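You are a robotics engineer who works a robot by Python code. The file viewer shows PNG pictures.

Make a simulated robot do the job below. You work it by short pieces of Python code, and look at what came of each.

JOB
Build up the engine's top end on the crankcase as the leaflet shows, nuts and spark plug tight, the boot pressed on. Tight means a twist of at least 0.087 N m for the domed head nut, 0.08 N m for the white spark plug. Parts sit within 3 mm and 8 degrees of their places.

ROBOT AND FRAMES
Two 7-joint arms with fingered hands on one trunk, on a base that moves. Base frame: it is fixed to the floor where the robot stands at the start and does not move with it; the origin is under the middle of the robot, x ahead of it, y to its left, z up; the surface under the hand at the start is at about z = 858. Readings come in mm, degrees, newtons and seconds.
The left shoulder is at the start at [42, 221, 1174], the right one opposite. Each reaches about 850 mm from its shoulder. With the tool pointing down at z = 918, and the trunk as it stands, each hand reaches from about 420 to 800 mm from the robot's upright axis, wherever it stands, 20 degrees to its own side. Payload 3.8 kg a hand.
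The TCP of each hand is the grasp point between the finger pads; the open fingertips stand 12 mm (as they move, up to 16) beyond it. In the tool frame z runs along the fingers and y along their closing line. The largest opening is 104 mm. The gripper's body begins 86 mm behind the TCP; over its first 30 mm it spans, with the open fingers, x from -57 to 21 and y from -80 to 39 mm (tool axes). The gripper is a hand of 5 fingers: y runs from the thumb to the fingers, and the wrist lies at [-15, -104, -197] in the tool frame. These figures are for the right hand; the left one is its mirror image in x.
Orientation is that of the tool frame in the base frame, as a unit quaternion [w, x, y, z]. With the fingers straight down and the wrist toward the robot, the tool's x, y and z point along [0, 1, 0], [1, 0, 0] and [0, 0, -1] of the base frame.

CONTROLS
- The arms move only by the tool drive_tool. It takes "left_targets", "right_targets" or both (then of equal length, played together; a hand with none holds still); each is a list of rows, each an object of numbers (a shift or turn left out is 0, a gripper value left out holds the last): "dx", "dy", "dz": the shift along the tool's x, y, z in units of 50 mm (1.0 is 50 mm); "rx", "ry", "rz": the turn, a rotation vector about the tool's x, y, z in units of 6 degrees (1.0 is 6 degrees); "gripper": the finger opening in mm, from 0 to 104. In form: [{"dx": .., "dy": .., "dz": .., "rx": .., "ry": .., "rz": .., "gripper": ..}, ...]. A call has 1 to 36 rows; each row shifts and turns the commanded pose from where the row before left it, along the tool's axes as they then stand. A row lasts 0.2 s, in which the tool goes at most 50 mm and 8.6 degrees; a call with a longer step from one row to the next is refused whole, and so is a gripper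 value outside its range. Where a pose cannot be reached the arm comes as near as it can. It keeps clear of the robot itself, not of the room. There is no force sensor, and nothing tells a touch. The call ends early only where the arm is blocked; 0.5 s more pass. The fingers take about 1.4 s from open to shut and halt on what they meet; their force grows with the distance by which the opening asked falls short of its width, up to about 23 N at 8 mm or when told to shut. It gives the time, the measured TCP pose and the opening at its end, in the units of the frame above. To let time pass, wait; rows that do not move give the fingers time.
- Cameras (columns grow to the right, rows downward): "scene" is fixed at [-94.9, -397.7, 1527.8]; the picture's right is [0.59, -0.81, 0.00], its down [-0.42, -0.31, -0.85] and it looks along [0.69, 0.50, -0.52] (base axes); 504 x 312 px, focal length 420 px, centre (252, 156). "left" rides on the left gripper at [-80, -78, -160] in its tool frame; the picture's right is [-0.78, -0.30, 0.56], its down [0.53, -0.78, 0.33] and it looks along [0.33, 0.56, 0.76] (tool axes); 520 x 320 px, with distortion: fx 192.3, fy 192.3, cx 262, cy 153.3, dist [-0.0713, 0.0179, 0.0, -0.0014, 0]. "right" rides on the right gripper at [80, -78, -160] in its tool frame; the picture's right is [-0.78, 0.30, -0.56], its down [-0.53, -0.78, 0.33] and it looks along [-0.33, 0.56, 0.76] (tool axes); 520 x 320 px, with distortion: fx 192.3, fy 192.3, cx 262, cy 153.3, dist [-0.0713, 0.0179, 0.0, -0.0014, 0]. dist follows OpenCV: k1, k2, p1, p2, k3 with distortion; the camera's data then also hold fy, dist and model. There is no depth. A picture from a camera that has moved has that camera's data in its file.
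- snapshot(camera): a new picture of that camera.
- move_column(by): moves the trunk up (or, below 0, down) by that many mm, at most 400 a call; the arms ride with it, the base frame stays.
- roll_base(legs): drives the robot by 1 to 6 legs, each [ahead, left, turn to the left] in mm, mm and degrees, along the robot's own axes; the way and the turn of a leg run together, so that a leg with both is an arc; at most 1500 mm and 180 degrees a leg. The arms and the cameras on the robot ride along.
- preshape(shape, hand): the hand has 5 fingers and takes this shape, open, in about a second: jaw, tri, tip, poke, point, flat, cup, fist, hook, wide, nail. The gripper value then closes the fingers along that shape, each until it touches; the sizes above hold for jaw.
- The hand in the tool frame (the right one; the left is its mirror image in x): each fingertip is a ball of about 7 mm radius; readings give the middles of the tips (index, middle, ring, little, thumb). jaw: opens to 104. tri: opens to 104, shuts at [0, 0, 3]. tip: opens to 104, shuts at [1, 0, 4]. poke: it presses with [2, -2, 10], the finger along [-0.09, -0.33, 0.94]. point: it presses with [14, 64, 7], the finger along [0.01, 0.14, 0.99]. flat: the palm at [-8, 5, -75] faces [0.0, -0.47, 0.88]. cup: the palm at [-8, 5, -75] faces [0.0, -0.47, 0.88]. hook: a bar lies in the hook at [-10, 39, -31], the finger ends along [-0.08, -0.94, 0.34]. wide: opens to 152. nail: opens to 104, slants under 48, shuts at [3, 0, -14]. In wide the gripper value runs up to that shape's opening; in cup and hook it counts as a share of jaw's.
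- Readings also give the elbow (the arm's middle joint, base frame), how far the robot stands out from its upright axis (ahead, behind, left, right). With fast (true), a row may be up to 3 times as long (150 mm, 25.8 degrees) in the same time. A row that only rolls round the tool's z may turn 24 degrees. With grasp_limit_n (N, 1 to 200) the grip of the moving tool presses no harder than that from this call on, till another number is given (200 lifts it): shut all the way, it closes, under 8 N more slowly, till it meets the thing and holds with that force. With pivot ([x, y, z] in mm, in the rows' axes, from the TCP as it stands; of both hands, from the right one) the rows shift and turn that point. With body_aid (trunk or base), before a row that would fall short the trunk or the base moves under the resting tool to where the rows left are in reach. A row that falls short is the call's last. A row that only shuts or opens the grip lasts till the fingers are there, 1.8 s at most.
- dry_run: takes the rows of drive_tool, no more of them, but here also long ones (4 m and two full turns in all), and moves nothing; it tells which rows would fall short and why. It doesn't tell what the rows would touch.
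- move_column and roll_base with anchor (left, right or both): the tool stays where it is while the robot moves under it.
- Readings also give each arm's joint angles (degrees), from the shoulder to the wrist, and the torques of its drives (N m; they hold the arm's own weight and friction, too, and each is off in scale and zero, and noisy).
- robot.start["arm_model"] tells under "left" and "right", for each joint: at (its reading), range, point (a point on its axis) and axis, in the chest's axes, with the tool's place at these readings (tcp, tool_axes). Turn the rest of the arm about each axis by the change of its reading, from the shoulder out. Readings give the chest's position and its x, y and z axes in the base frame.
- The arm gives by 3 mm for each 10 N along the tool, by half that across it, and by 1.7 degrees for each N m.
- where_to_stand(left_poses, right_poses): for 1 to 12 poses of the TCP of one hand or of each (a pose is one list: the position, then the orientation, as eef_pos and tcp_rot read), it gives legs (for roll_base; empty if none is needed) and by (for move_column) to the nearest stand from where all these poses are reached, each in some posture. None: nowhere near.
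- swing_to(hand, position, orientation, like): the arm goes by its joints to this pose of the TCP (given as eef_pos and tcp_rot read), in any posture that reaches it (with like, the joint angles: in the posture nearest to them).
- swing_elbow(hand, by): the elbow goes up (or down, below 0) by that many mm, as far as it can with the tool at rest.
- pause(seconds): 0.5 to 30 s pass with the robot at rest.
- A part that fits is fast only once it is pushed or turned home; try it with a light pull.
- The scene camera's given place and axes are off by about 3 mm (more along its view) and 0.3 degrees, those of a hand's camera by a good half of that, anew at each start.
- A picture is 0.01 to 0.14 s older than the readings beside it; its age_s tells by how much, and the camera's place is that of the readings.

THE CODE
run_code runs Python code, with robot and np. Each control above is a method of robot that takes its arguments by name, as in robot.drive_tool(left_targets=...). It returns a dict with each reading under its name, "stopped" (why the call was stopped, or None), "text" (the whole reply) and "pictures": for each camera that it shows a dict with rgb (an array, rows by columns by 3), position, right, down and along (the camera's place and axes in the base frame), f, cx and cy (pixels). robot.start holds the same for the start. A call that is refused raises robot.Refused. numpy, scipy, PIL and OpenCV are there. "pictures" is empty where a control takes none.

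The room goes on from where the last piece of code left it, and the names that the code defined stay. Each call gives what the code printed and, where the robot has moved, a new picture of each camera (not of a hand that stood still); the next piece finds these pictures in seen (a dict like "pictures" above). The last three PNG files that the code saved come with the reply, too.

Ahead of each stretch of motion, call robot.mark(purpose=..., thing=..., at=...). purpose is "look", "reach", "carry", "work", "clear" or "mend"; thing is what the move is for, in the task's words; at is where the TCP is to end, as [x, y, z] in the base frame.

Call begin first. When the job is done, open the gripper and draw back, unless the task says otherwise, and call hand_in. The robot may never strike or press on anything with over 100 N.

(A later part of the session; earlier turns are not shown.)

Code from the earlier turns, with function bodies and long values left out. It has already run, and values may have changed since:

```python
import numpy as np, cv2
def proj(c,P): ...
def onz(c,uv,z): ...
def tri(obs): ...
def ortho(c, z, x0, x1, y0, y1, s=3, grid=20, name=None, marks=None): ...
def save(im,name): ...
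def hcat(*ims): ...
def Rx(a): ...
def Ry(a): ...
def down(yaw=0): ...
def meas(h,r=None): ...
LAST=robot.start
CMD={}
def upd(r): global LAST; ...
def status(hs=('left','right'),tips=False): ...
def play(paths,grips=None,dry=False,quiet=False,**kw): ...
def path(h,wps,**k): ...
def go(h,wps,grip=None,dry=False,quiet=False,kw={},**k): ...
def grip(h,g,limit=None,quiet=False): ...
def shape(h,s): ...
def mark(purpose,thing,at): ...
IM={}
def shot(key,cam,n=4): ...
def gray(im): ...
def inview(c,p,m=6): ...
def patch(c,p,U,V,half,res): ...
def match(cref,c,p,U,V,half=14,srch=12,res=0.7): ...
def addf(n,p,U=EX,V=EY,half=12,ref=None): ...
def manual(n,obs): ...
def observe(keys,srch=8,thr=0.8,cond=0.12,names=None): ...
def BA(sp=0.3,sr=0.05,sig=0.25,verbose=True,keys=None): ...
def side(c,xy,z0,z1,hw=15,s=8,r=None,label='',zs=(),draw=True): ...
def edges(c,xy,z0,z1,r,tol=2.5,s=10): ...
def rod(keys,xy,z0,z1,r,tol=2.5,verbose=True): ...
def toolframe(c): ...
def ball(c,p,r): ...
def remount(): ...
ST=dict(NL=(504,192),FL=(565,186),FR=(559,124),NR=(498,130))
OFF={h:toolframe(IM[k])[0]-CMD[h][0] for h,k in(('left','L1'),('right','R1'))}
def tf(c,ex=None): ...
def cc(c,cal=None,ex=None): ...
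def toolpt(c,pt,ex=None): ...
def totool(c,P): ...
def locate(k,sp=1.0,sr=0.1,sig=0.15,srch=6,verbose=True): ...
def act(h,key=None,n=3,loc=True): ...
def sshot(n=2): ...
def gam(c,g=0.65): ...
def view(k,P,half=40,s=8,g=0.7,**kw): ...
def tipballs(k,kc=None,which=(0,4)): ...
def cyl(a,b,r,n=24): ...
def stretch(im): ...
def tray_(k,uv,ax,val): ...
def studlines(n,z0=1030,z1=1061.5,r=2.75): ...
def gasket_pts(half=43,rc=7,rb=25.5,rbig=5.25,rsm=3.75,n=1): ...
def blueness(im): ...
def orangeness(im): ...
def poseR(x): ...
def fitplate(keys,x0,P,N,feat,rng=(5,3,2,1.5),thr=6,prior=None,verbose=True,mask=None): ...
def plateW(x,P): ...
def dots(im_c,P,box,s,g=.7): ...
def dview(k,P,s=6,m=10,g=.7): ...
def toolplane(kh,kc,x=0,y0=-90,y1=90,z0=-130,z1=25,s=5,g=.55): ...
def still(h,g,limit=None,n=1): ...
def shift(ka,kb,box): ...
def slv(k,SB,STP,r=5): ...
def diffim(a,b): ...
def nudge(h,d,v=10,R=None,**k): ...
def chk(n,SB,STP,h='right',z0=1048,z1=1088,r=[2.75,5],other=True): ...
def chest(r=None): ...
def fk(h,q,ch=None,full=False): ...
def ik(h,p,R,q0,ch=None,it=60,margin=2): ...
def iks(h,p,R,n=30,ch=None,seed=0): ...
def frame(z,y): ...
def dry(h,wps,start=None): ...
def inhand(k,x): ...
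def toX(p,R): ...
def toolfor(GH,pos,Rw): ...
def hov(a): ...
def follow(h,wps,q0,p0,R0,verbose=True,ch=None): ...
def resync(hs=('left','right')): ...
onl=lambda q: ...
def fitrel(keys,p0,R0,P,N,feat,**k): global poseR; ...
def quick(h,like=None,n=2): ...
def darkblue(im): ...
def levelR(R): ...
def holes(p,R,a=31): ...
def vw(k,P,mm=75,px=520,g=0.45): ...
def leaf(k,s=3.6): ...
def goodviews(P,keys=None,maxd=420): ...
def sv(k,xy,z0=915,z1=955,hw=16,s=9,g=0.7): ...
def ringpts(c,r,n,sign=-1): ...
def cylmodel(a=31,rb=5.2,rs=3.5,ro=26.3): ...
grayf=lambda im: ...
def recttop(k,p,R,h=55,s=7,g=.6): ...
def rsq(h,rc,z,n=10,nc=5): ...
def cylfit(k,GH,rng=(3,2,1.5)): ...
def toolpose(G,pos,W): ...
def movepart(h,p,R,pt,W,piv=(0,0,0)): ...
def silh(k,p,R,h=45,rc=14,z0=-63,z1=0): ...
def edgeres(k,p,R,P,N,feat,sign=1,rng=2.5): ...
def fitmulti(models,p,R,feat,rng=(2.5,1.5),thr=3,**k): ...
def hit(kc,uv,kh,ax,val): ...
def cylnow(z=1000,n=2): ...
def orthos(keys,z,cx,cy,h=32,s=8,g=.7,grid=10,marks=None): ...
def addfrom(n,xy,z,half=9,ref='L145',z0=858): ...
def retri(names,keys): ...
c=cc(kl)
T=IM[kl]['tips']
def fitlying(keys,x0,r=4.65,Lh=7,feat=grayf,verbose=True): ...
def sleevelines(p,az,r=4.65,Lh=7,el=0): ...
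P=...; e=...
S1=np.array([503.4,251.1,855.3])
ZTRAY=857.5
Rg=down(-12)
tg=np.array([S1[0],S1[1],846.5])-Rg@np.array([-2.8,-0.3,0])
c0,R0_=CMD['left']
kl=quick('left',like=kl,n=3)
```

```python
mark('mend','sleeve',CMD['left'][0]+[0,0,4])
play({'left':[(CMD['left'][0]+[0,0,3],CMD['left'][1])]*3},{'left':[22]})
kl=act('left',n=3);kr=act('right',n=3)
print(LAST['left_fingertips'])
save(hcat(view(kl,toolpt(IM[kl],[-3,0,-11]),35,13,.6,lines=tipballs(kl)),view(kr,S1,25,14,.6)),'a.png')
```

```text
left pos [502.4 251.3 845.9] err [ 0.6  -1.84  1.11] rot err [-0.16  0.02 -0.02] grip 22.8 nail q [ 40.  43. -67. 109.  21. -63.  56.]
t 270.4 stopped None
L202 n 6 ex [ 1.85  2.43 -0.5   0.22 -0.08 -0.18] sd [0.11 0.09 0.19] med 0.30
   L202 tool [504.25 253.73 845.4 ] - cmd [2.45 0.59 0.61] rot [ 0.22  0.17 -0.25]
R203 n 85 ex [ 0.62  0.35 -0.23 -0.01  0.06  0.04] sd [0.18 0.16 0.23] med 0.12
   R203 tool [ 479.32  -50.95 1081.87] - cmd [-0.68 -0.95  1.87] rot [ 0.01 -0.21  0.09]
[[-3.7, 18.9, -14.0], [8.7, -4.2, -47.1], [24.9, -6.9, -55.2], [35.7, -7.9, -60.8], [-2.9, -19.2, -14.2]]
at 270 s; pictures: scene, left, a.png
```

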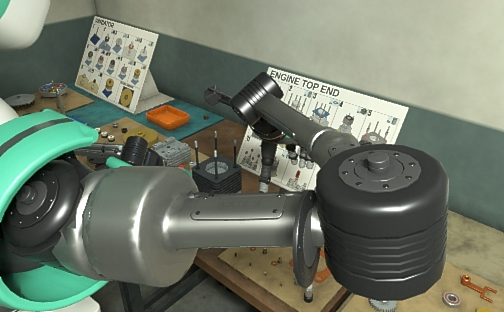

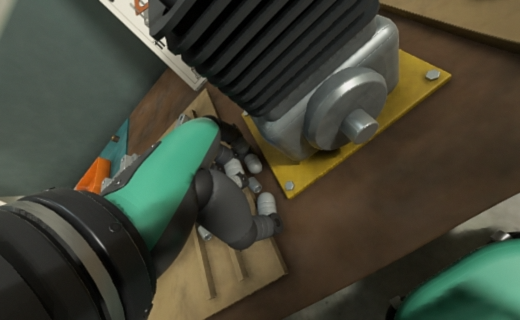

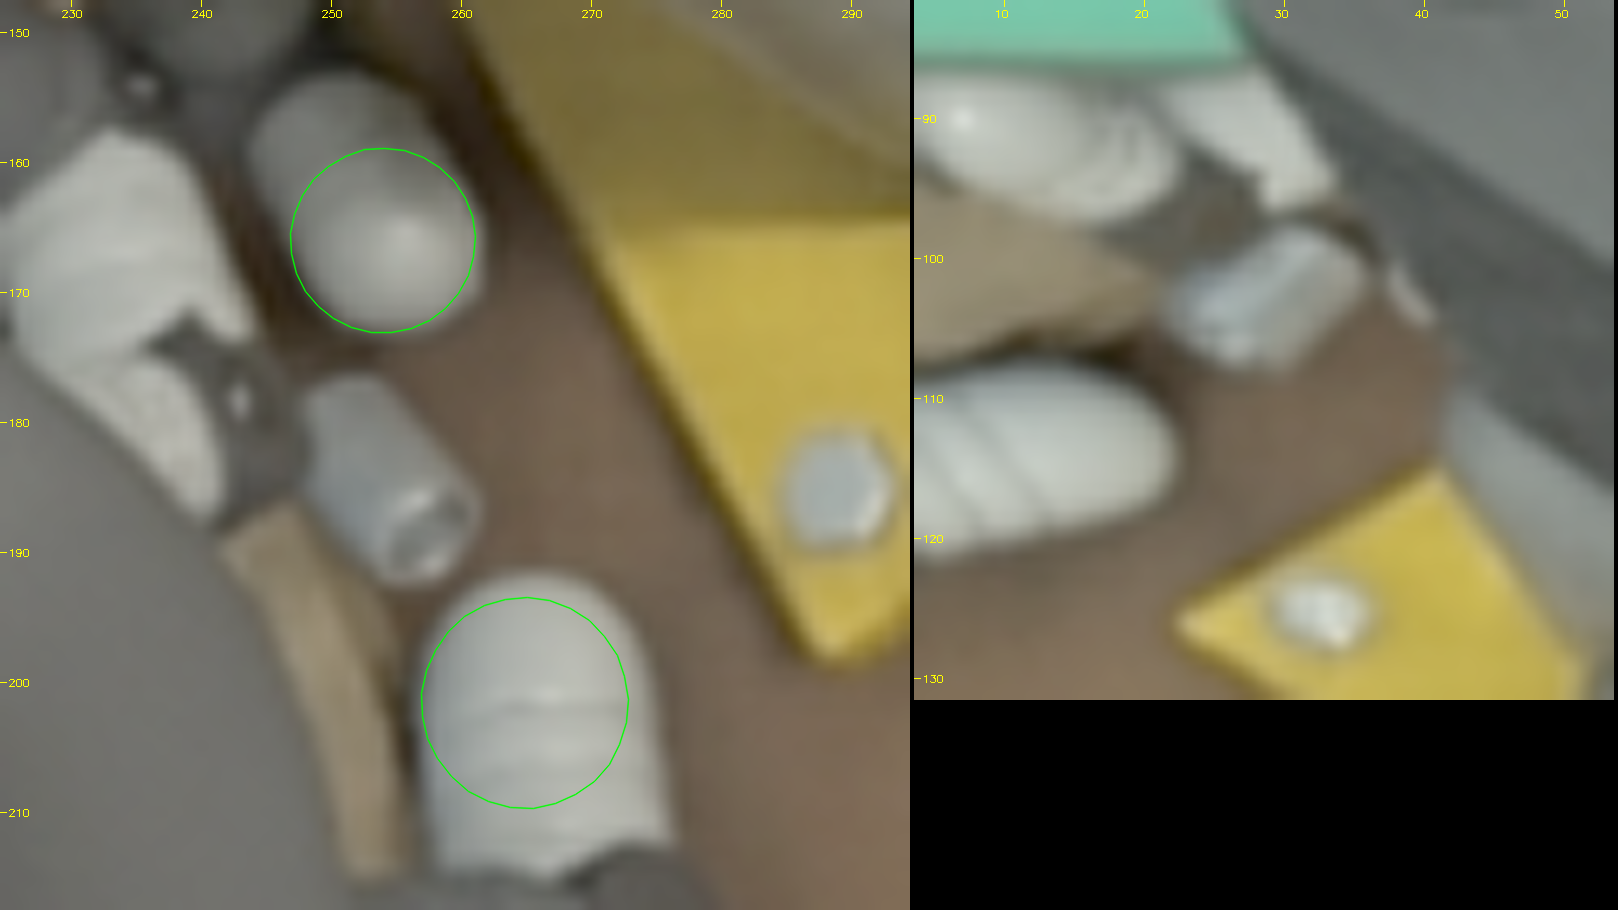

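```python
P,e=tri([(cc('L202'),(254.2,184.3)),(cc('R203'),(28.9,103.0))]);print(P,e)
print(onz(cc('L202'),(254.2,184.3),855.3),onz(cc('L202'),(257.2,188.6),855.3))
def mutual(keys,P,az,r=5):
    return hcat(*[view(k,P,16,16,.7,lines=sleevelines(P,az,r)) for k in keys])
P=onz(cc('L202'),(254.2,184.3),855.3)
edge=[np.array([[480,267.1,857.5],[530,262.9,857.5]]),np.array([[480,267.1,850.3],[530,262.9,850.3]])]
save(hcat(mutual(['L202','R203'],P,0),view('L198',[503,262,855],22,11.6,.7,lines=edge)),'a.png')
```

```text
[509.04 257.4  854.53] [[0.3, -0.1], [-0.2, -0.2]]
[508.73 257.39 855.3 ] [502.8  256.93 855.3 ]
at 270 s; pictures: a.png
```

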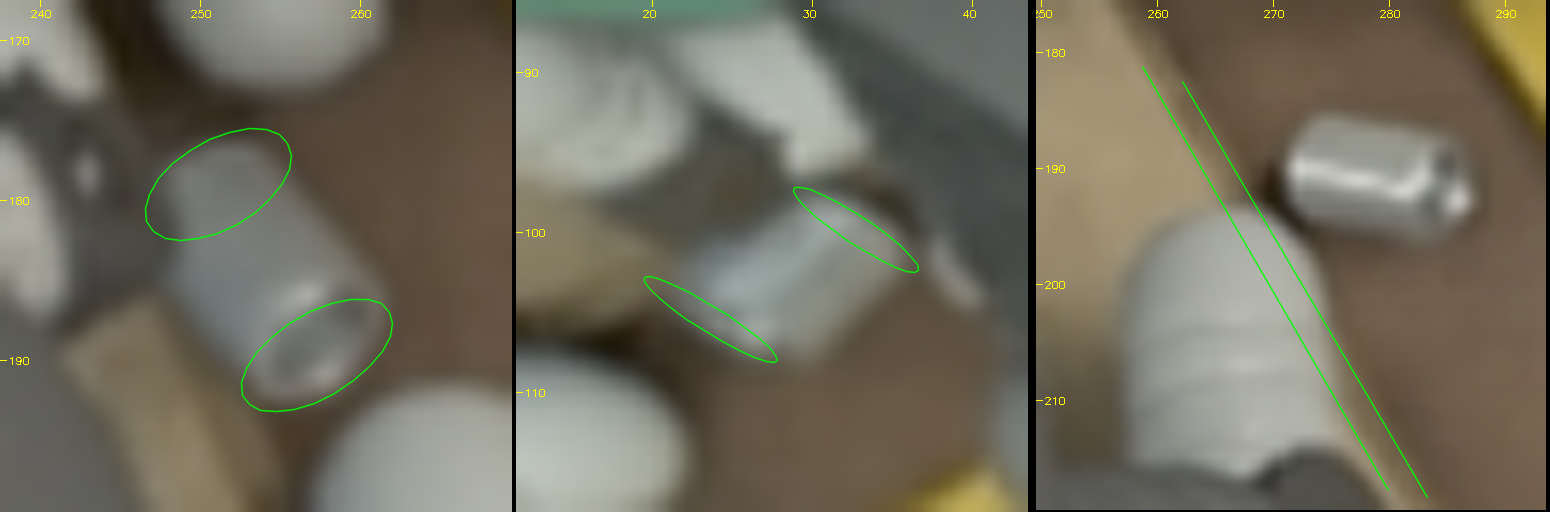

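```python
S1=np.array([508.7,257.2,855.0])
Rg=down(1)
tg=np.array([508.7,256.6,842.8])-Rg@np.array([-3.3,0,0])
mark('reach','sleeve',tg)
go('left',[(tg-OFF['left']+[0,-0.5,2],Rg),(tg-OFF['left'],Rg)],v=4,w=5,ease=False,blend=0)
kl=act('left',n=3)
print(LAST['left_fingertips'])
tp=toolpt(IM[kl],IM[kl]['tips'][[0,4]]);print(tp)
save(view(kl,S1,30,15,.6,lines=tipballs(kl)+sleevelines(S1,3,4.7)),'a.png')
```

```text
left pos [508.9 257.2 844. ] err [ 2.71 -2.11  1.81] rot err [-0.24 -0.25 -0.19] grip 23.1 nail q [ 39.  39. -66. 108.  14. -72.  68.]
t 271.5 stopped None
L204 n 4 ex [-0.53  0.95  0.88  0.02  0.05 -0.09] sd [0.16 0.17 0.33] med 0.26
   L204 tool [508.37 258.15 844.88] - cmd [ 2.18 -1.16  2.69] rot [ 0.03  0.   -0.34]
[[-3.7, 18.9, -14.0], [8.7, -4.2, -47.1], [24.9, -6.9, -55.2], [35.7, -7.9, -60.8], [-2.9, -19.2, -14.2]]
[[527.31 254.66 858.88]
 [489.21 255.02 859.08]]
at 271 s; pictures: scene, left, a.png
```

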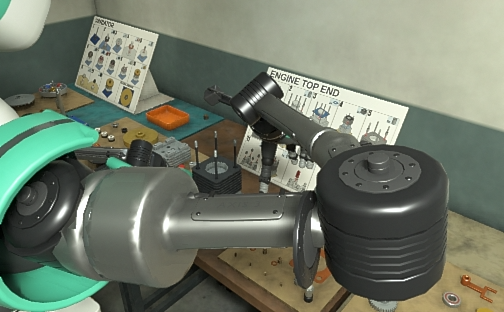

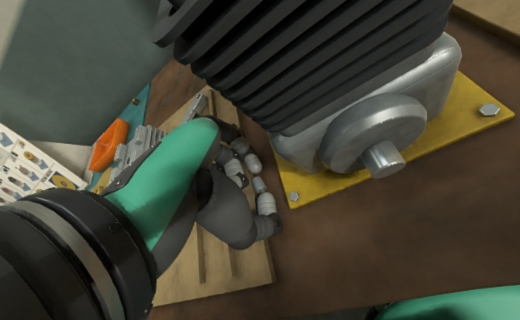

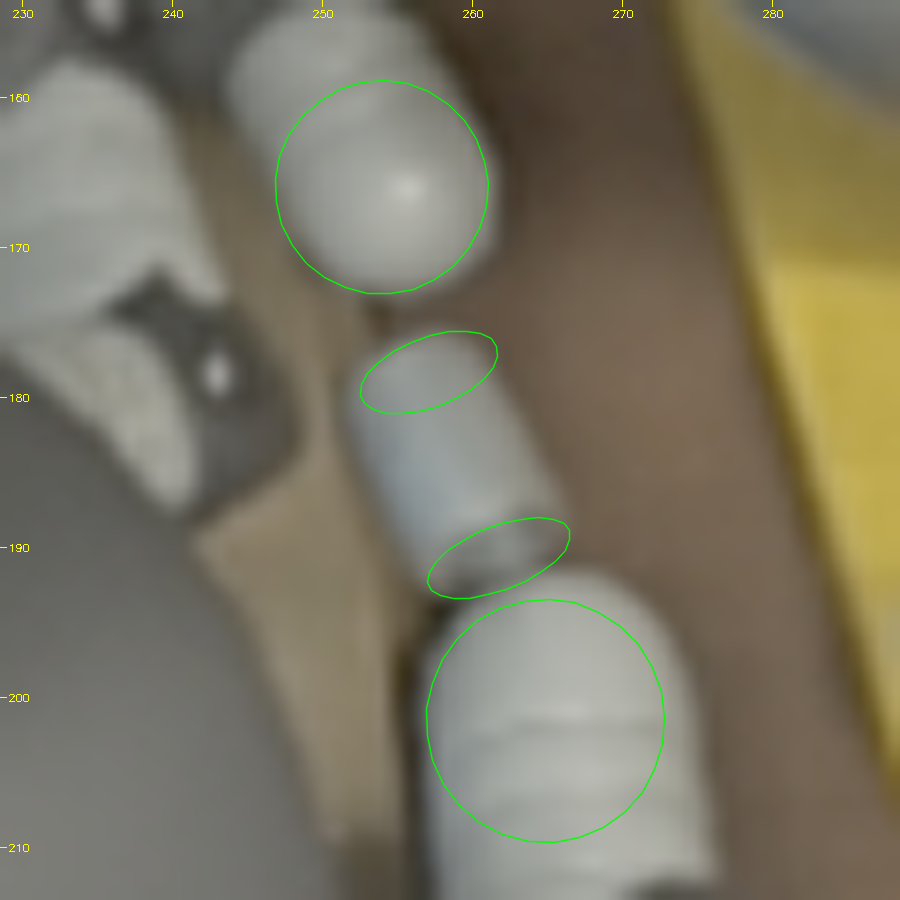

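```python
c0,R0_=CMD['left']
go('left',[(c0+[0.2,2.2,-2.2],None)],v=2,ease=False)
kl=act('left',n=2)
tp=toolpt(IM[kl],IM[kl]['tips'][[0,4]]);print(tp)
a=view(kl,S1,30,12,.6,lines=tipballs(kl)+sleevelines(S1,3,4.7))
if abs(tp[:,1].mean()-257.0)<1.0 and tp[:,2].mean()<858:
    still('left',0,4,1);still('left',0,4,1)
    kl=quick('left',like=kl,n=3)
print(LAST['left_fingertips'])
save(hcat(a,view(kl,S1,30,12,.6,lines=tipballs(kl))),'a.png')
```

```text
left pos [509.3 256.9 843.5] err [ 2.91 -4.61  3.51] rot err [-0.16 -0.65 -0.51] grip 21.8 nail q [ 39.  39. -66. 108.  14. -71.  68.]
t 272.2 stopped None
L205 n 4 ex [-0.4   0.99  0.69  0.02  0.09 -0.22] sd [0.16 0.18 0.34] med 0.25
   L205 tool [508.9  257.89 844.19] - cmd [ 2.51 -3.62  4.2 ] rot [-0.01 -0.37 -0.57]
[[527.63 255.23 857.71]
 [489.63 254.85 858.27]]
[[-2.8, 18.8, -13.4], [8.7, -4.2, -47.1], [24.9, -6.9, -55.2], [35.7, -7.9, -60.8], [-2.9, -19.2, -14.2]]
at 272 s; pictures: scene, a.png
```

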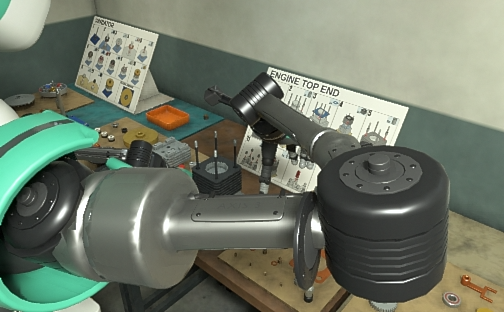

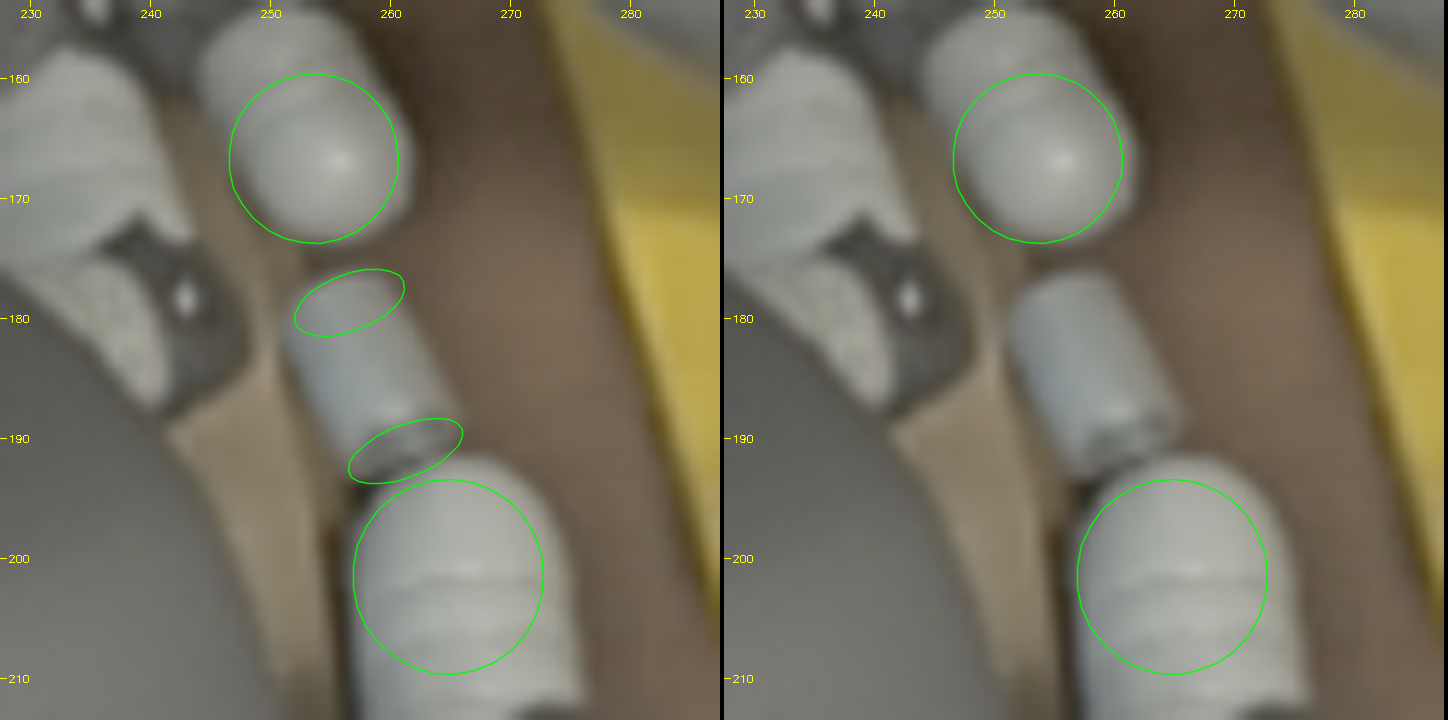

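```python
c0,R0_=CMD['left']
go('left',[(c0+[0,0,4.5],None)],v=2.5,ease=False)
kl=act('left',n=3)
tp=toolpt(IM[kl],IM[kl]['tips'][[0,4]]);print(tp)
kr=act('right',n=3)
save(hcat(view(kl,S1,40,10,.6,lines=tipballs(kl)+sleevelines(S1,3,4.7)+edge),view(kr,S1,25,14,.6,lines=tipballs(kl,kr)+sleevelines(S1,3,4.7)+edge)),'a.png')
```

```text
left pos [507.9 258.2 846.4] err [ 1.51 -3.31  1.91] rot err [-0.08 -0.41 -0.51] grip 21.6 nail q [ 39.  40. -66. 109.  15. -72.  67.]
t 272.9 stopped None
L206 n 4 ex [-0.24  1.52  0.3   0.01  0.07 -0.12] sd [0.16 0.17 0.33] med 0.29
   L206 tool [507.66 259.72 846.7 ] - cmd [ 1.27 -1.79  2.21] rot [-0.03 -0.17 -0.65]
[[524.84 257.53 859.06]
 [488.44 256.71 860.85]]
R207 n 85 ex [ 0.35 -0.86  0.14  0.07 -0.01  0.06] sd [0.18 0.16 0.23] med 0.12
   R207 tool [ 479.05  -51.66 1081.54] - cmd [-0.95 -1.66  1.54] rot [ 0.05 -0.28  0.11]
at 273 s; pictures: scene, a.png
```

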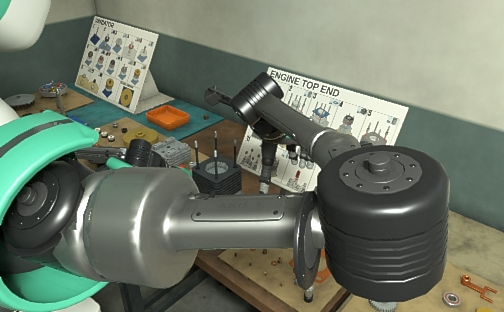

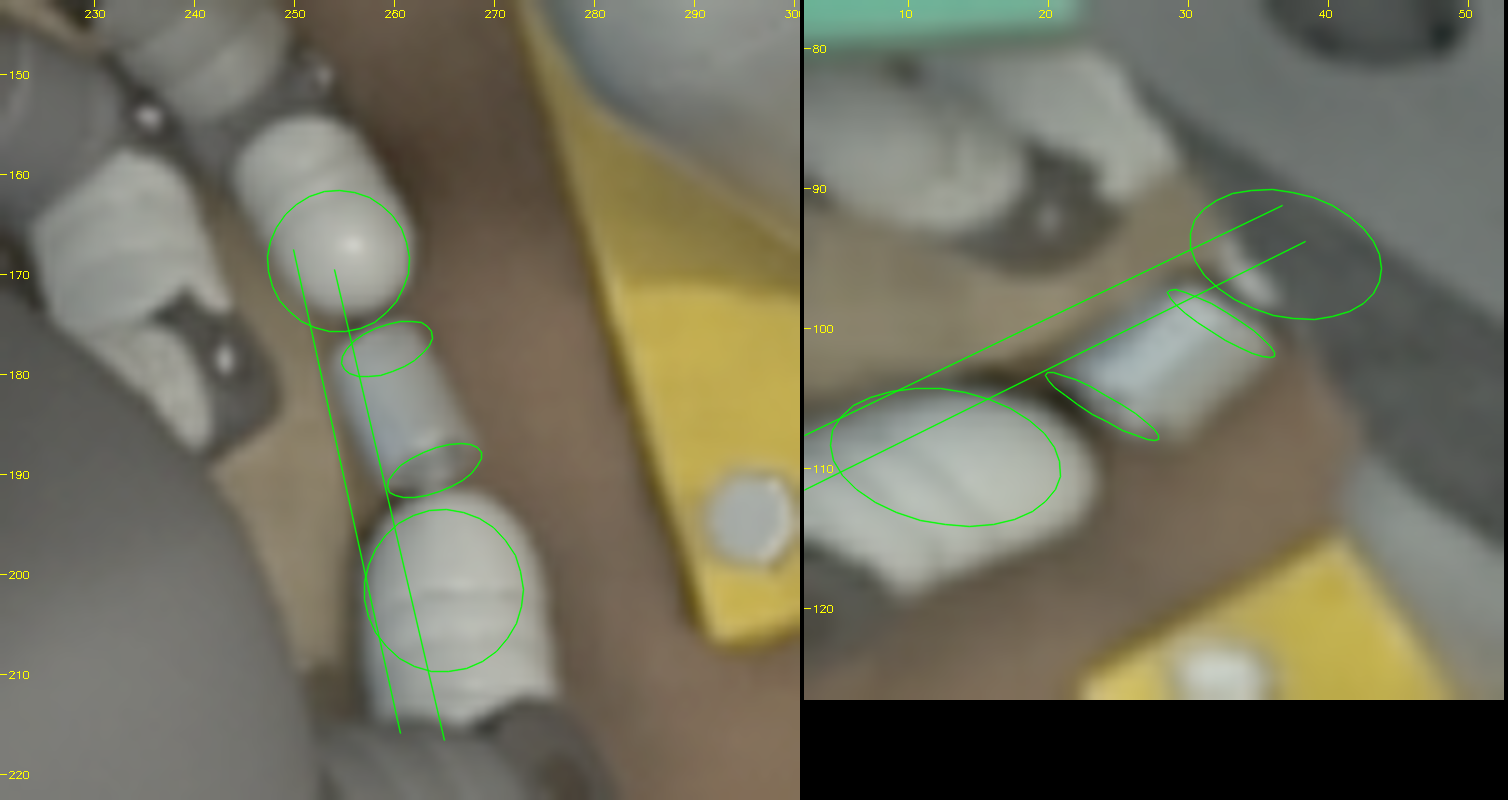

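```python
c0,R0_=CMD['left']
go('left',[(c0+[1.2,0,-2.2],None)],v=2,ease=False)
for i in range(3): still('left',0,3,1)
kl=act('left',n=3);kr=quick('right',like=kr,n=3)
tp=toolpt(IM[kl],IM[kl]['tips'][[0,4]]);print(tp)
save(hcat(view(kl,S1,30,13,.6,lines=tipballs(kl)),view(kr,S1,25,14,.6,lines=tipballs(kl,kr))),'a.png')
```

```text
left pos [508.4 258.6 846.2] err [ 0.81 -2.91  3.91] rot err [-0.16 -0.49 -0.35] grip 22.2 nail q [ 39.  40. -66. 108.  15. -72.  67.]
t 273.8 stopped None
left pos [509.  259.1 845.6] err [ 1.41 -2.41  3.31] rot err [-0.16 -0.49 -0.35] grip 11.4 nail q [ 39.  40. -66. 108.  15. -72.  67.]
t 275.1 stopped None
   tips [-3.2, 11.2, -14.4] [8.8, -4.4, -51.0] [-2.9, -13.9, -14.9]
left pos [509.  259.  845.6] err [ 1.41 -2.51  3.31] rot err [-0.24 -0.41 -0.35] grip 11.3 nail q [ 39.  40. -66. 108.  15. -72.  67.]
t 275.5 stopped None
   tips [-3.2, 11.2, -14.4] [7.8, -3.6, -52.4] [-2.6, -13.1, -15.5]
left pos [509.  259.  845.6] err [ 1.41 -2.51  3.31] rot err [-0.24 -0.41 -0.35] grip 11.2 nail q [ 39.  40. -66. 108.  15. -72.  67.]
t 275.8 stopped None
   tips [-3.2, 11.2, -14.4] [7.8, -3.6, -52.4] [-2.6, -13.1, -15.5]
L208 n 4 ex [ 0.46  1.02  1.    0.02  0.07 -0.17] sd [0.16 0.17 0.34] med 0.31
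   L208 tool [509.46 260.02 846.6 ] - cmd [ 1.87 -1.49  4.31] rot [ 0.03 -0.14 -0.48]
[[520.65 256.92 861.03]
 [496.35 257.29 862.07]]
at 276 s; pictures: scene, left, a.png
```

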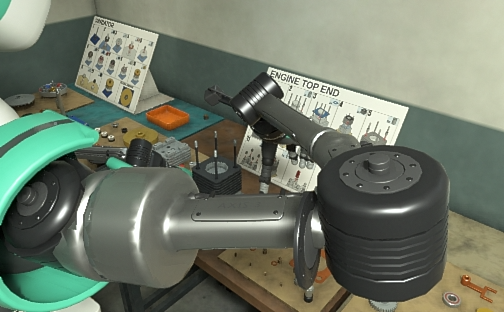

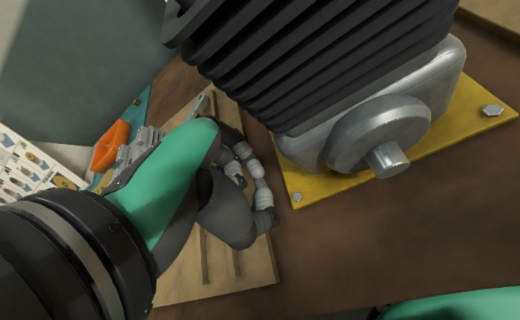

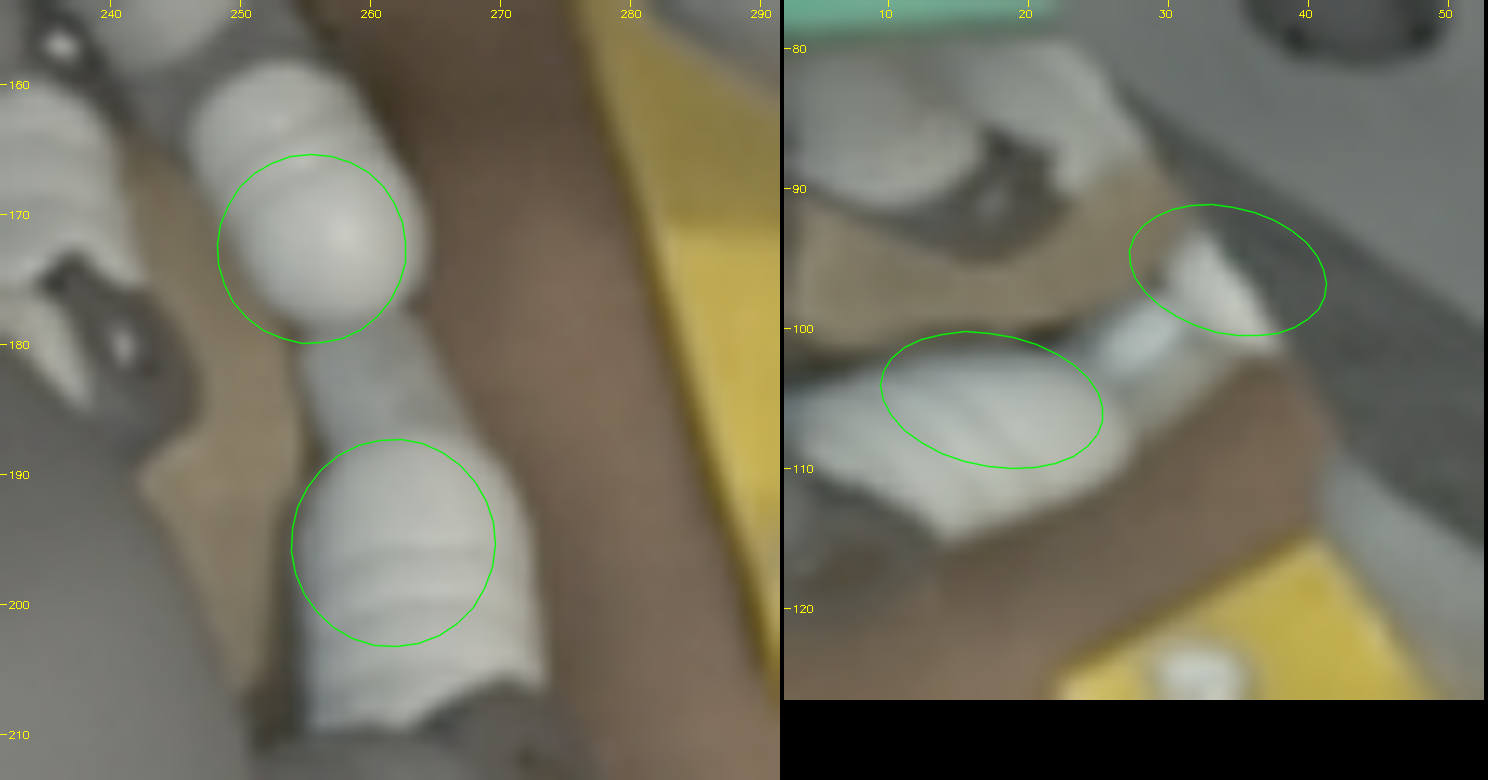

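```python
c0,R0_=CMD['left']
SITE=np.array([505.,385.])
mark('carry','sleeve',[*SITE,851])
go('left',[(c0+[0,-1.5,7],None),(c0+[0,0,22],None)],v=7,ease=False,blend=3)
kl=quick('left',like=kl,n=3);kr=quick('right',like=kr,n=3)
print(LAST['left_fingertips'])
Pn=toolpt(IM[kl],[-3,-1,-13])
save(hcat(view(kl,Pn,30,13,.6,lines=tipballs(kl)),view(kr,Pn,25,14,.6,lines=tipballs(kl,kr))),'a.png')
```

```text
left pos [508.2 260.  866.7] err [ 0.61 -1.51  2.41] rot err [-0.08 -0.08 -0.11] grip 7.8 nail q [ 40.  40. -65. 111.  17. -74.  66.]
t 277.1 stopped None
[[-3.0, 9.9, -13.6], [7.8, -3.6, -52.4], [25.0, -5.2, -61.0], [35.8, -6.9, -67.2], [-2.3, -12.9, -14.8]]
at 277 s; pictures: scene, left, a.png
```

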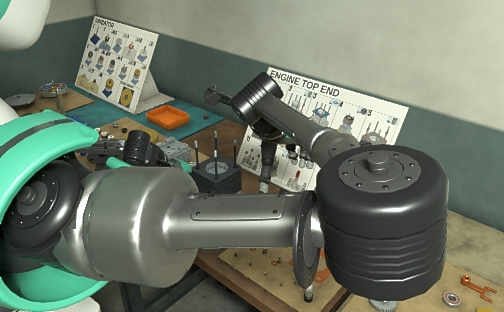

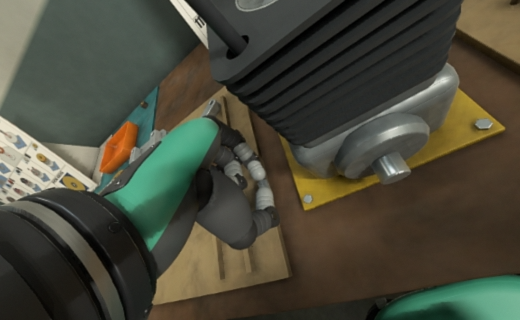

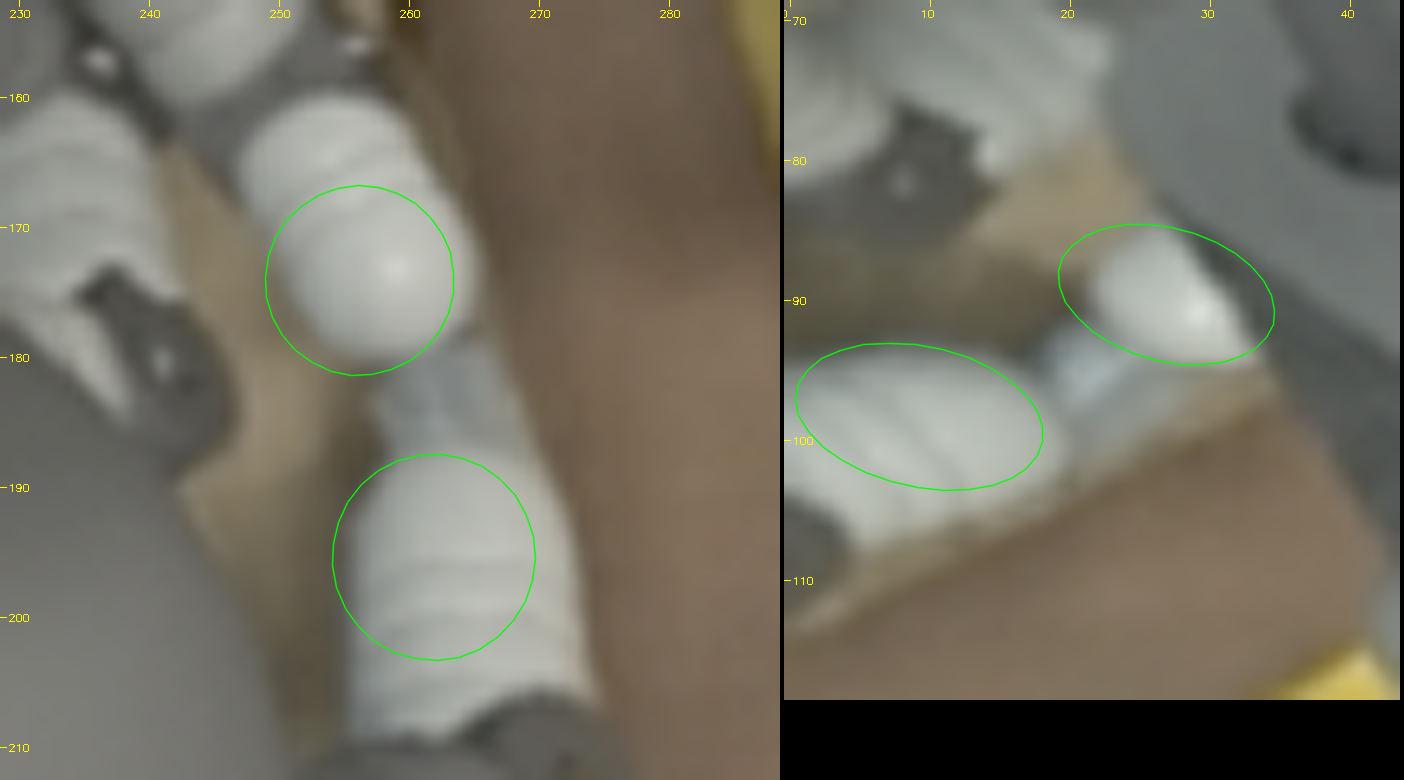

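```python
c0,R0_=CMD['left']
SITE=np.array([505.,402.]);Rs=down(-45)
tg=np.array([*SITE,ZTRAY-7+3.5])-Rs@np.array([-3,-1,0])
mark('carry','sleeve',tg)
go('left',[(c0+[0,20,14],R0_),(tg+[0,-25,24]-[1,-1,1],down(-40)),(tg-[1,-1,1],Rs)],v=20,w=6,blend=15)
kl=act('left',n=3)
print(LAST['left_fingertips'])
Pn=toolpt(IM[kl],[-3,-1,-13])
save(view(kl,Pn,30,13,.6,lines=tipballs(kl)),'a.png')
```

```text
left pos [508.2 401.  857.9] err [ 1.37 -3.41  4.9 ] rot err [-0.14 -0.56  0.18] grip 9.1 nail q [ 45.  67. -68. 101.  78. -36. -17.]
t 279.7 stopped None
L212 n 22 ex [ 1.93  0.43 -0.    0.01 -0.09  0.02] sd [0.13 0.26 0.34] med 0.32
   L212 tool [510.13 401.43 857.9 ] - cmd [ 3.3  -2.99  4.9 ] rot [ 0.1  -0.54  0.23]
[[-2.9, 9.8, -13.2], [7.8, -3.6, -52.4], [25.0, -5.2, -61.0], [35.8, -6.9, -67.2], [-2.3, -12.9, -14.8]]
at 280 s; pictures: scene, left, a.png
```

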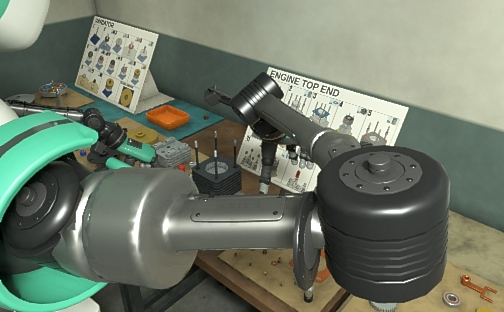

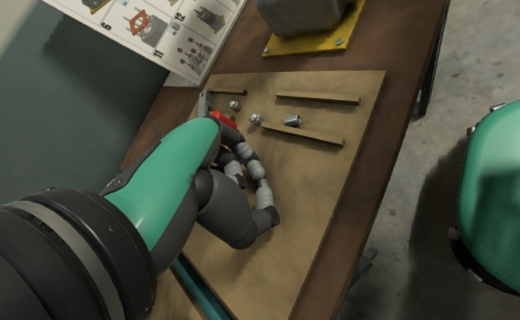

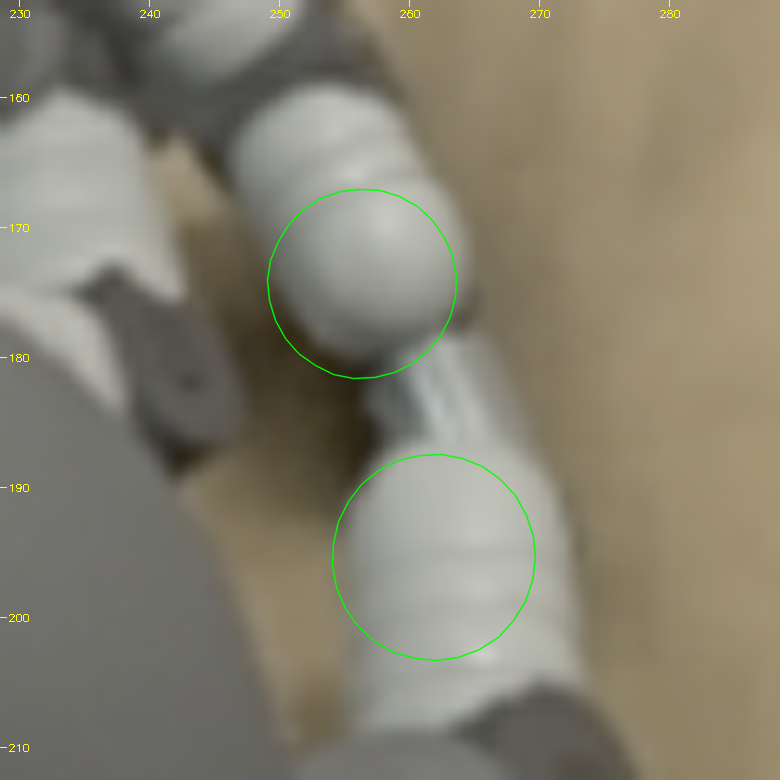

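```python
c0,R0_=CMD['left']
go('left',[(c0+[1.2,-1.5,3.5],None)],v=2,ease=False)
still('left',24,None,1)
kl=act('left',n=3)
Pn=toolpt(IM[kl],[-3,-1,-5])
print(Pn)
save(view(kl,Pn,30,13,.6,lines=tipballs(kl)+sleevelines([Pn[0],Pn[1],ZTRAY+4.7],-45,4.7)),'a.png')
```

```text
left pos [510.1 401.9 857.2] err [ 2.07 -1.01  0.7 ] rot err [ 0.13 -0.32  0.18] grip 8.4 nail q [ 46.  66. -68. 101.  78. -37. -16.]
t 280.3 stopped None
left pos [508.9 401.9 856.5] err [ 0.87 -1.01  0.  ] rot err [ 0.13 -0.32  0.28] grip 24.2 nail q [ 46.  66. -68. 101.  78. -37. -16.]
t 281.8 stopped None
   tips [-2.1, 19.0, -14.7] [7.6, -3.8, -48.3] [-2.5, -20.2, -15.5]
L213 n 19 ex [ 1.76 -0.13  0.74  0.03 -0.05  0.07] sd [0.14 0.26 0.34] med 0.28
   L213 tool [510.66 401.77 857.24] - cmd [ 2.63 -1.14  0.74] rot [ 0.43 -0.22  0.37]
[507.82 400.3  862.22]
at 282 s; pictures: scene, left, a.png
```

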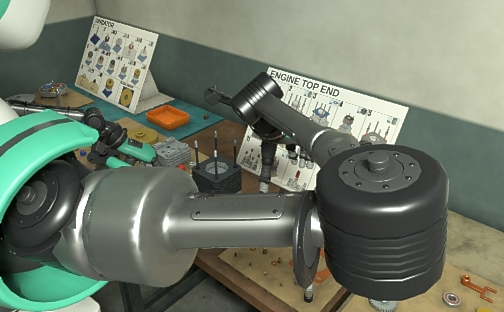

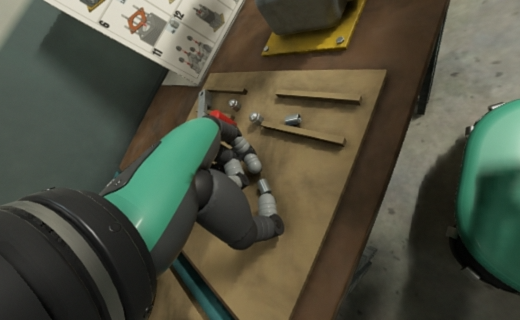

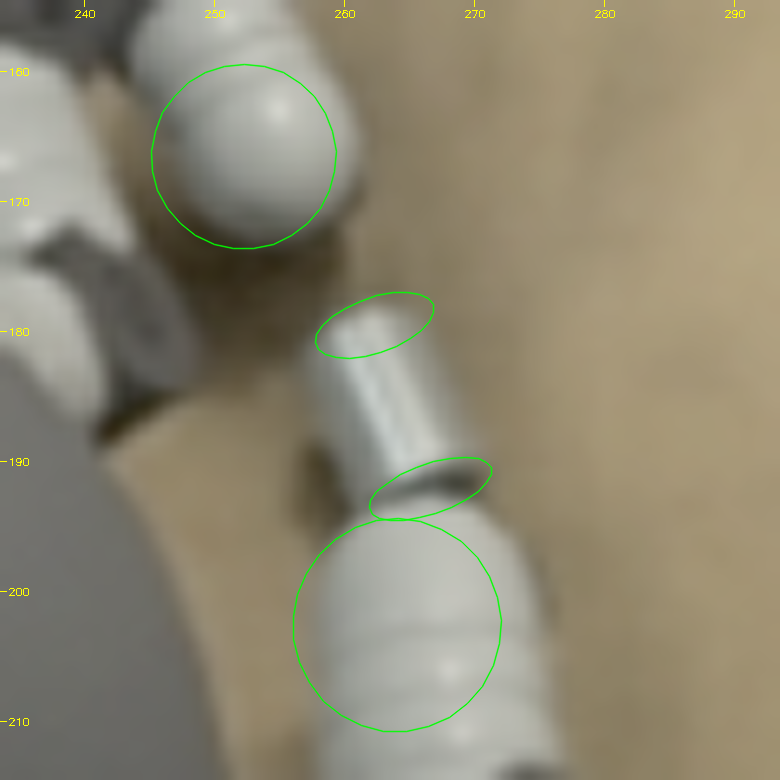

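```python
kA=kl
S1=onz(cc(kl),(263.6,185.7),ZTRAY+4.7);print(S1)
Rg=down(45);PN_=np.array([-3.0,-1.0,0])
tg=np.array([S1[0],S1[1],ZTRAY-5+3.0])-Rg@PN_
c0,R0_=CMD['left']
off=np.array([1.5,-0.5,0.7])
mid=np.array([S1[0],S1[1],865])-down(0)@PN_-off
mark('reach','sleeve',tg)
go('left',[(np.array([S1[0],S1[1],864])-down(-35)@PN_-off,down(-35)),(mid,down(0)),(np.array([S1[0],S1[1],864])-down(38)@PN_-off,down(38)),(tg-off,Rg)],v=8,w=8,blend=3)
kl=act('left',n=3)
print(totool(kl,S1),LAST['left_fingertips'])
save(view(kl,S1,30,13,.6,lines=tipballs(kl)+sleevelines(S1,-45,4.7)),'a.png')
```

```text
[508.78 400.56 862.2 ]
left pos [507.1 402.1 857. ] err [ 1.24 -1.79  2.2 ] rot err [-0.26 -0.02 -0.03] grip 24.6 nail q [ 36.  48. -59. 109.  16. -92.  97.]
t 284.7 stopped None
L214 n 5 ex [ 0.17  0.82 -0.95  0.01 -0.02  0.05] sd [0.17 0.21 0.26] med 0.20
   L214 tool [507.27 402.92 856.05] - cmd [ 1.41 -0.96  1.25] rot [-0.31  0.19  0.11]
[-2.75 -0.65 -6.14] [[-2.1, 19.0, -14.7], [7.6, -3.8, -48.3], [25.0, -6.5, -55.5], [37.2, -8.8, -62.3], [-2.1, -19.8, -14.9]]
at 285 s; pictures: scene, left, a.png
```

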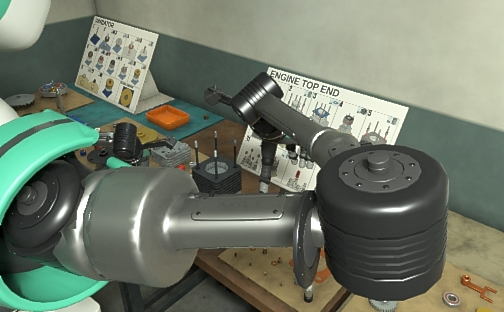

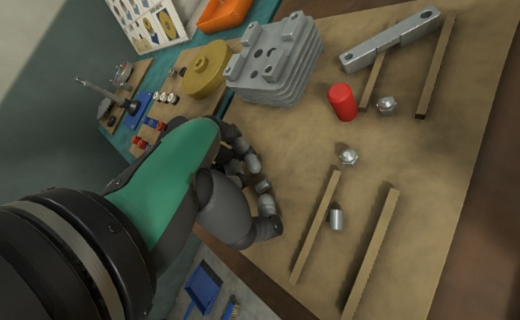

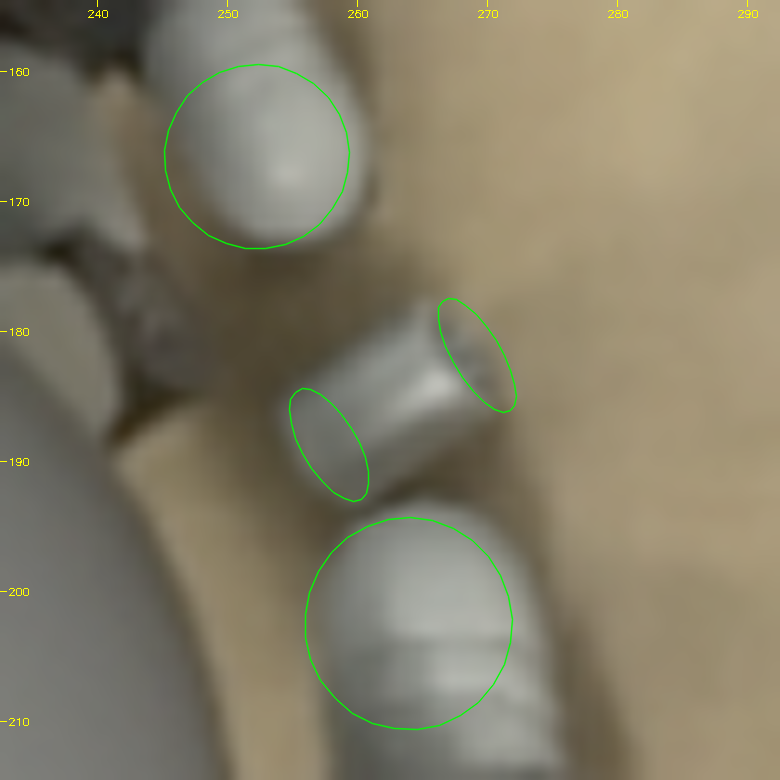

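```python
c0,R0_=CMD['left']
go('left',[(c0+R0_@np.array([0.8,0.3,0])+[0,0,-2],None),(c0+R0_@np.array([0.8,0.3,0])+[0,0,-5.0],None)],v=2.5,ease=False,blend=0)
k1=act('left',n=2)
for i in range(3): still('left',0,4,1)
kl=quick('left',like=k1,n=3)
Pn=toolpt(IM[kl],[-3,-1,-10])
save(hcat(view(k1,Pn,25,14,.6,lines=tipballs(k1)),view(kl,Pn,25,14,.6,lines=tipballs(kl))),'a.png')
```

```text
left pos [506.8 401.3 851.9] err [ 1.29 -3.37  2.1 ] rot err [-0.26 -0.02 -0.18] grip 24.7 nail q [ 36.  48. -59. 108.  16. -91.  97.]
t 285.6 stopped None
L215 n 4 ex [-0.32  1.38 -1.08  0.02 -0.02  0.01] sd [0.27 0.33 0.32] med 0.29
   L215 tool [506.48 402.68 850.82] - cmd [ 0.97 -1.98  1.02] rot [-0.26  0.12  0.05]
left pos [507.  401.8 852.3] err [ 1.49 -2.87  2.5 ] rot err [-0.26 -0.02  0.08] grip 7.9 nail q [ 36.  48. -59. 108.  16. -91.  97.]
t 286.7 stopped None
   tips [-4.4, 9.2, -14.1] [7.6, -3.8, -48.3] [-3.2, -12.9, -14.9]
left pos [506.9 401.5 852.3] err [ 1.39 -3.17  2.5 ] rot err [-0.15 -0.06 -0.13] grip 5.0 nail q [ 36.  48. -59. 108.  16. -91.  97.]
t 287.4 stopped None
   tips [-3.5, 7.6, -14.1] [8.4, -3.8, -53.7] [-1.7, -11.8, -14.8]
left pos [506.8 401.5 852.3] err [ 1.29 -3.17  2.5 ] rot err [-0.15 -0.06 -0.13] grip 5.1 nail q [ 36.  48. -59. 108.  16. -91.  97.]
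t 287.8 stopped None
   tips [-3.5, 7.6, -14.1] [7.8, -4.3, -54.3] [-2.7, -12.9, -14.8]
at 288 s; pictures: scene, left, a.png
```

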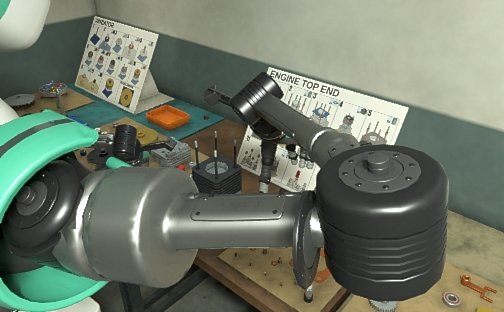

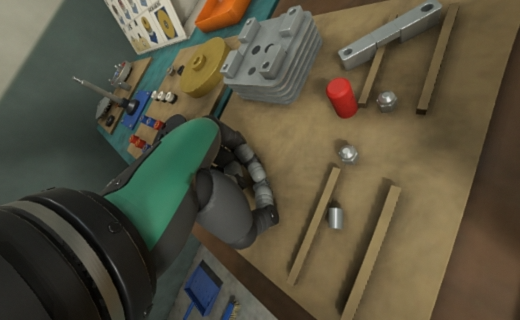

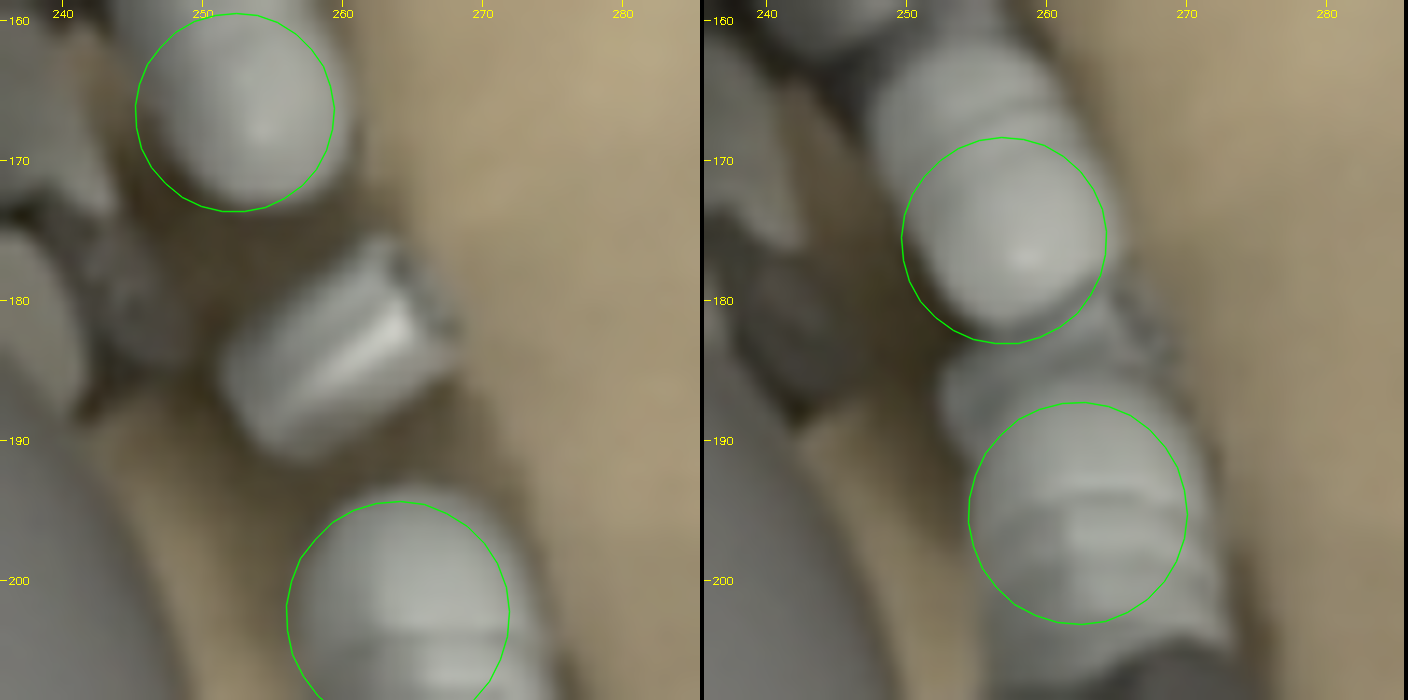

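```python
c0,R0_=CMD['left']
mark('carry','sleeve',[501.6,181,1072])
go('left',[(c0+[0,0,24],None)],v=8,ease=False)
k1=quick('left',like=kl,n=3);print(LAST['left_fingertips'])
still('left',0,4,3)
k2=quick('left',like=kl,n=3)
Pn=toolpt(IM[k2],[-3,-1,-10])
save(hcat(view(k1,Pn,22,15,.5,lines=tipballs(k1)),view(k2,Pn,22,15,.5)),'a.png')
def horiz(az,h='left',pitch=0):
    z=np.array([np.cos(np.radians(az)),np.sin(np.radians(az)),0]);x=np.array([0,0,-1. if h=='left' else 1.])
    return np.array([x,np.cross(z,x),z]).T
Rh=horiz(-90);tgt=np.array([*ST['NL'][:2],1080.])-Rh@np.array([-3,-2,-9])
print(Rh,tgt)
dry('left',[(CMD['left'][0]+[0,-20,90],down(30)),(tgt+[0,60,10],Rh),(tgt,Rh)])
```

```text
left pos [506.5 402.4 875.5] err [ 0.99 -2.27  1.7 ] rot err [-0.15 -0.06 -0.13] grip 4.6 nail q [ 37.  49. -57. 111.  18. -94.  96.]
t 288.8 stopped None
[[-3.5, 7.6, -14.1], [7.5, -2.4, -54.7], [25.0, -5.7, -62.3], [36.4, -5.9, -67.4], [-2.7, -12.9, -14.8]]
left pos [506.8 402.6 875.1] err [ 1.29 -2.07  1.3 ] rot err [-0.15 -0.06 -0.13] grip 4.6 nail q [ 37.  49. -57. 111.  18. -94.  96.]
t 289.5 stopped None
   tips [-3.5, 7.6, -14.1] [7.5, -2.4, -54.7] [-2.7, -12.9, -14.8]
[[ 0.  1.  0.]
 [ 0.  0. -1.]
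 [-1.  0.  0.]] [ 503.63  181.66 1077.  ]
every row is in reach
at 290 s; pictures: scene, left, a.png
```

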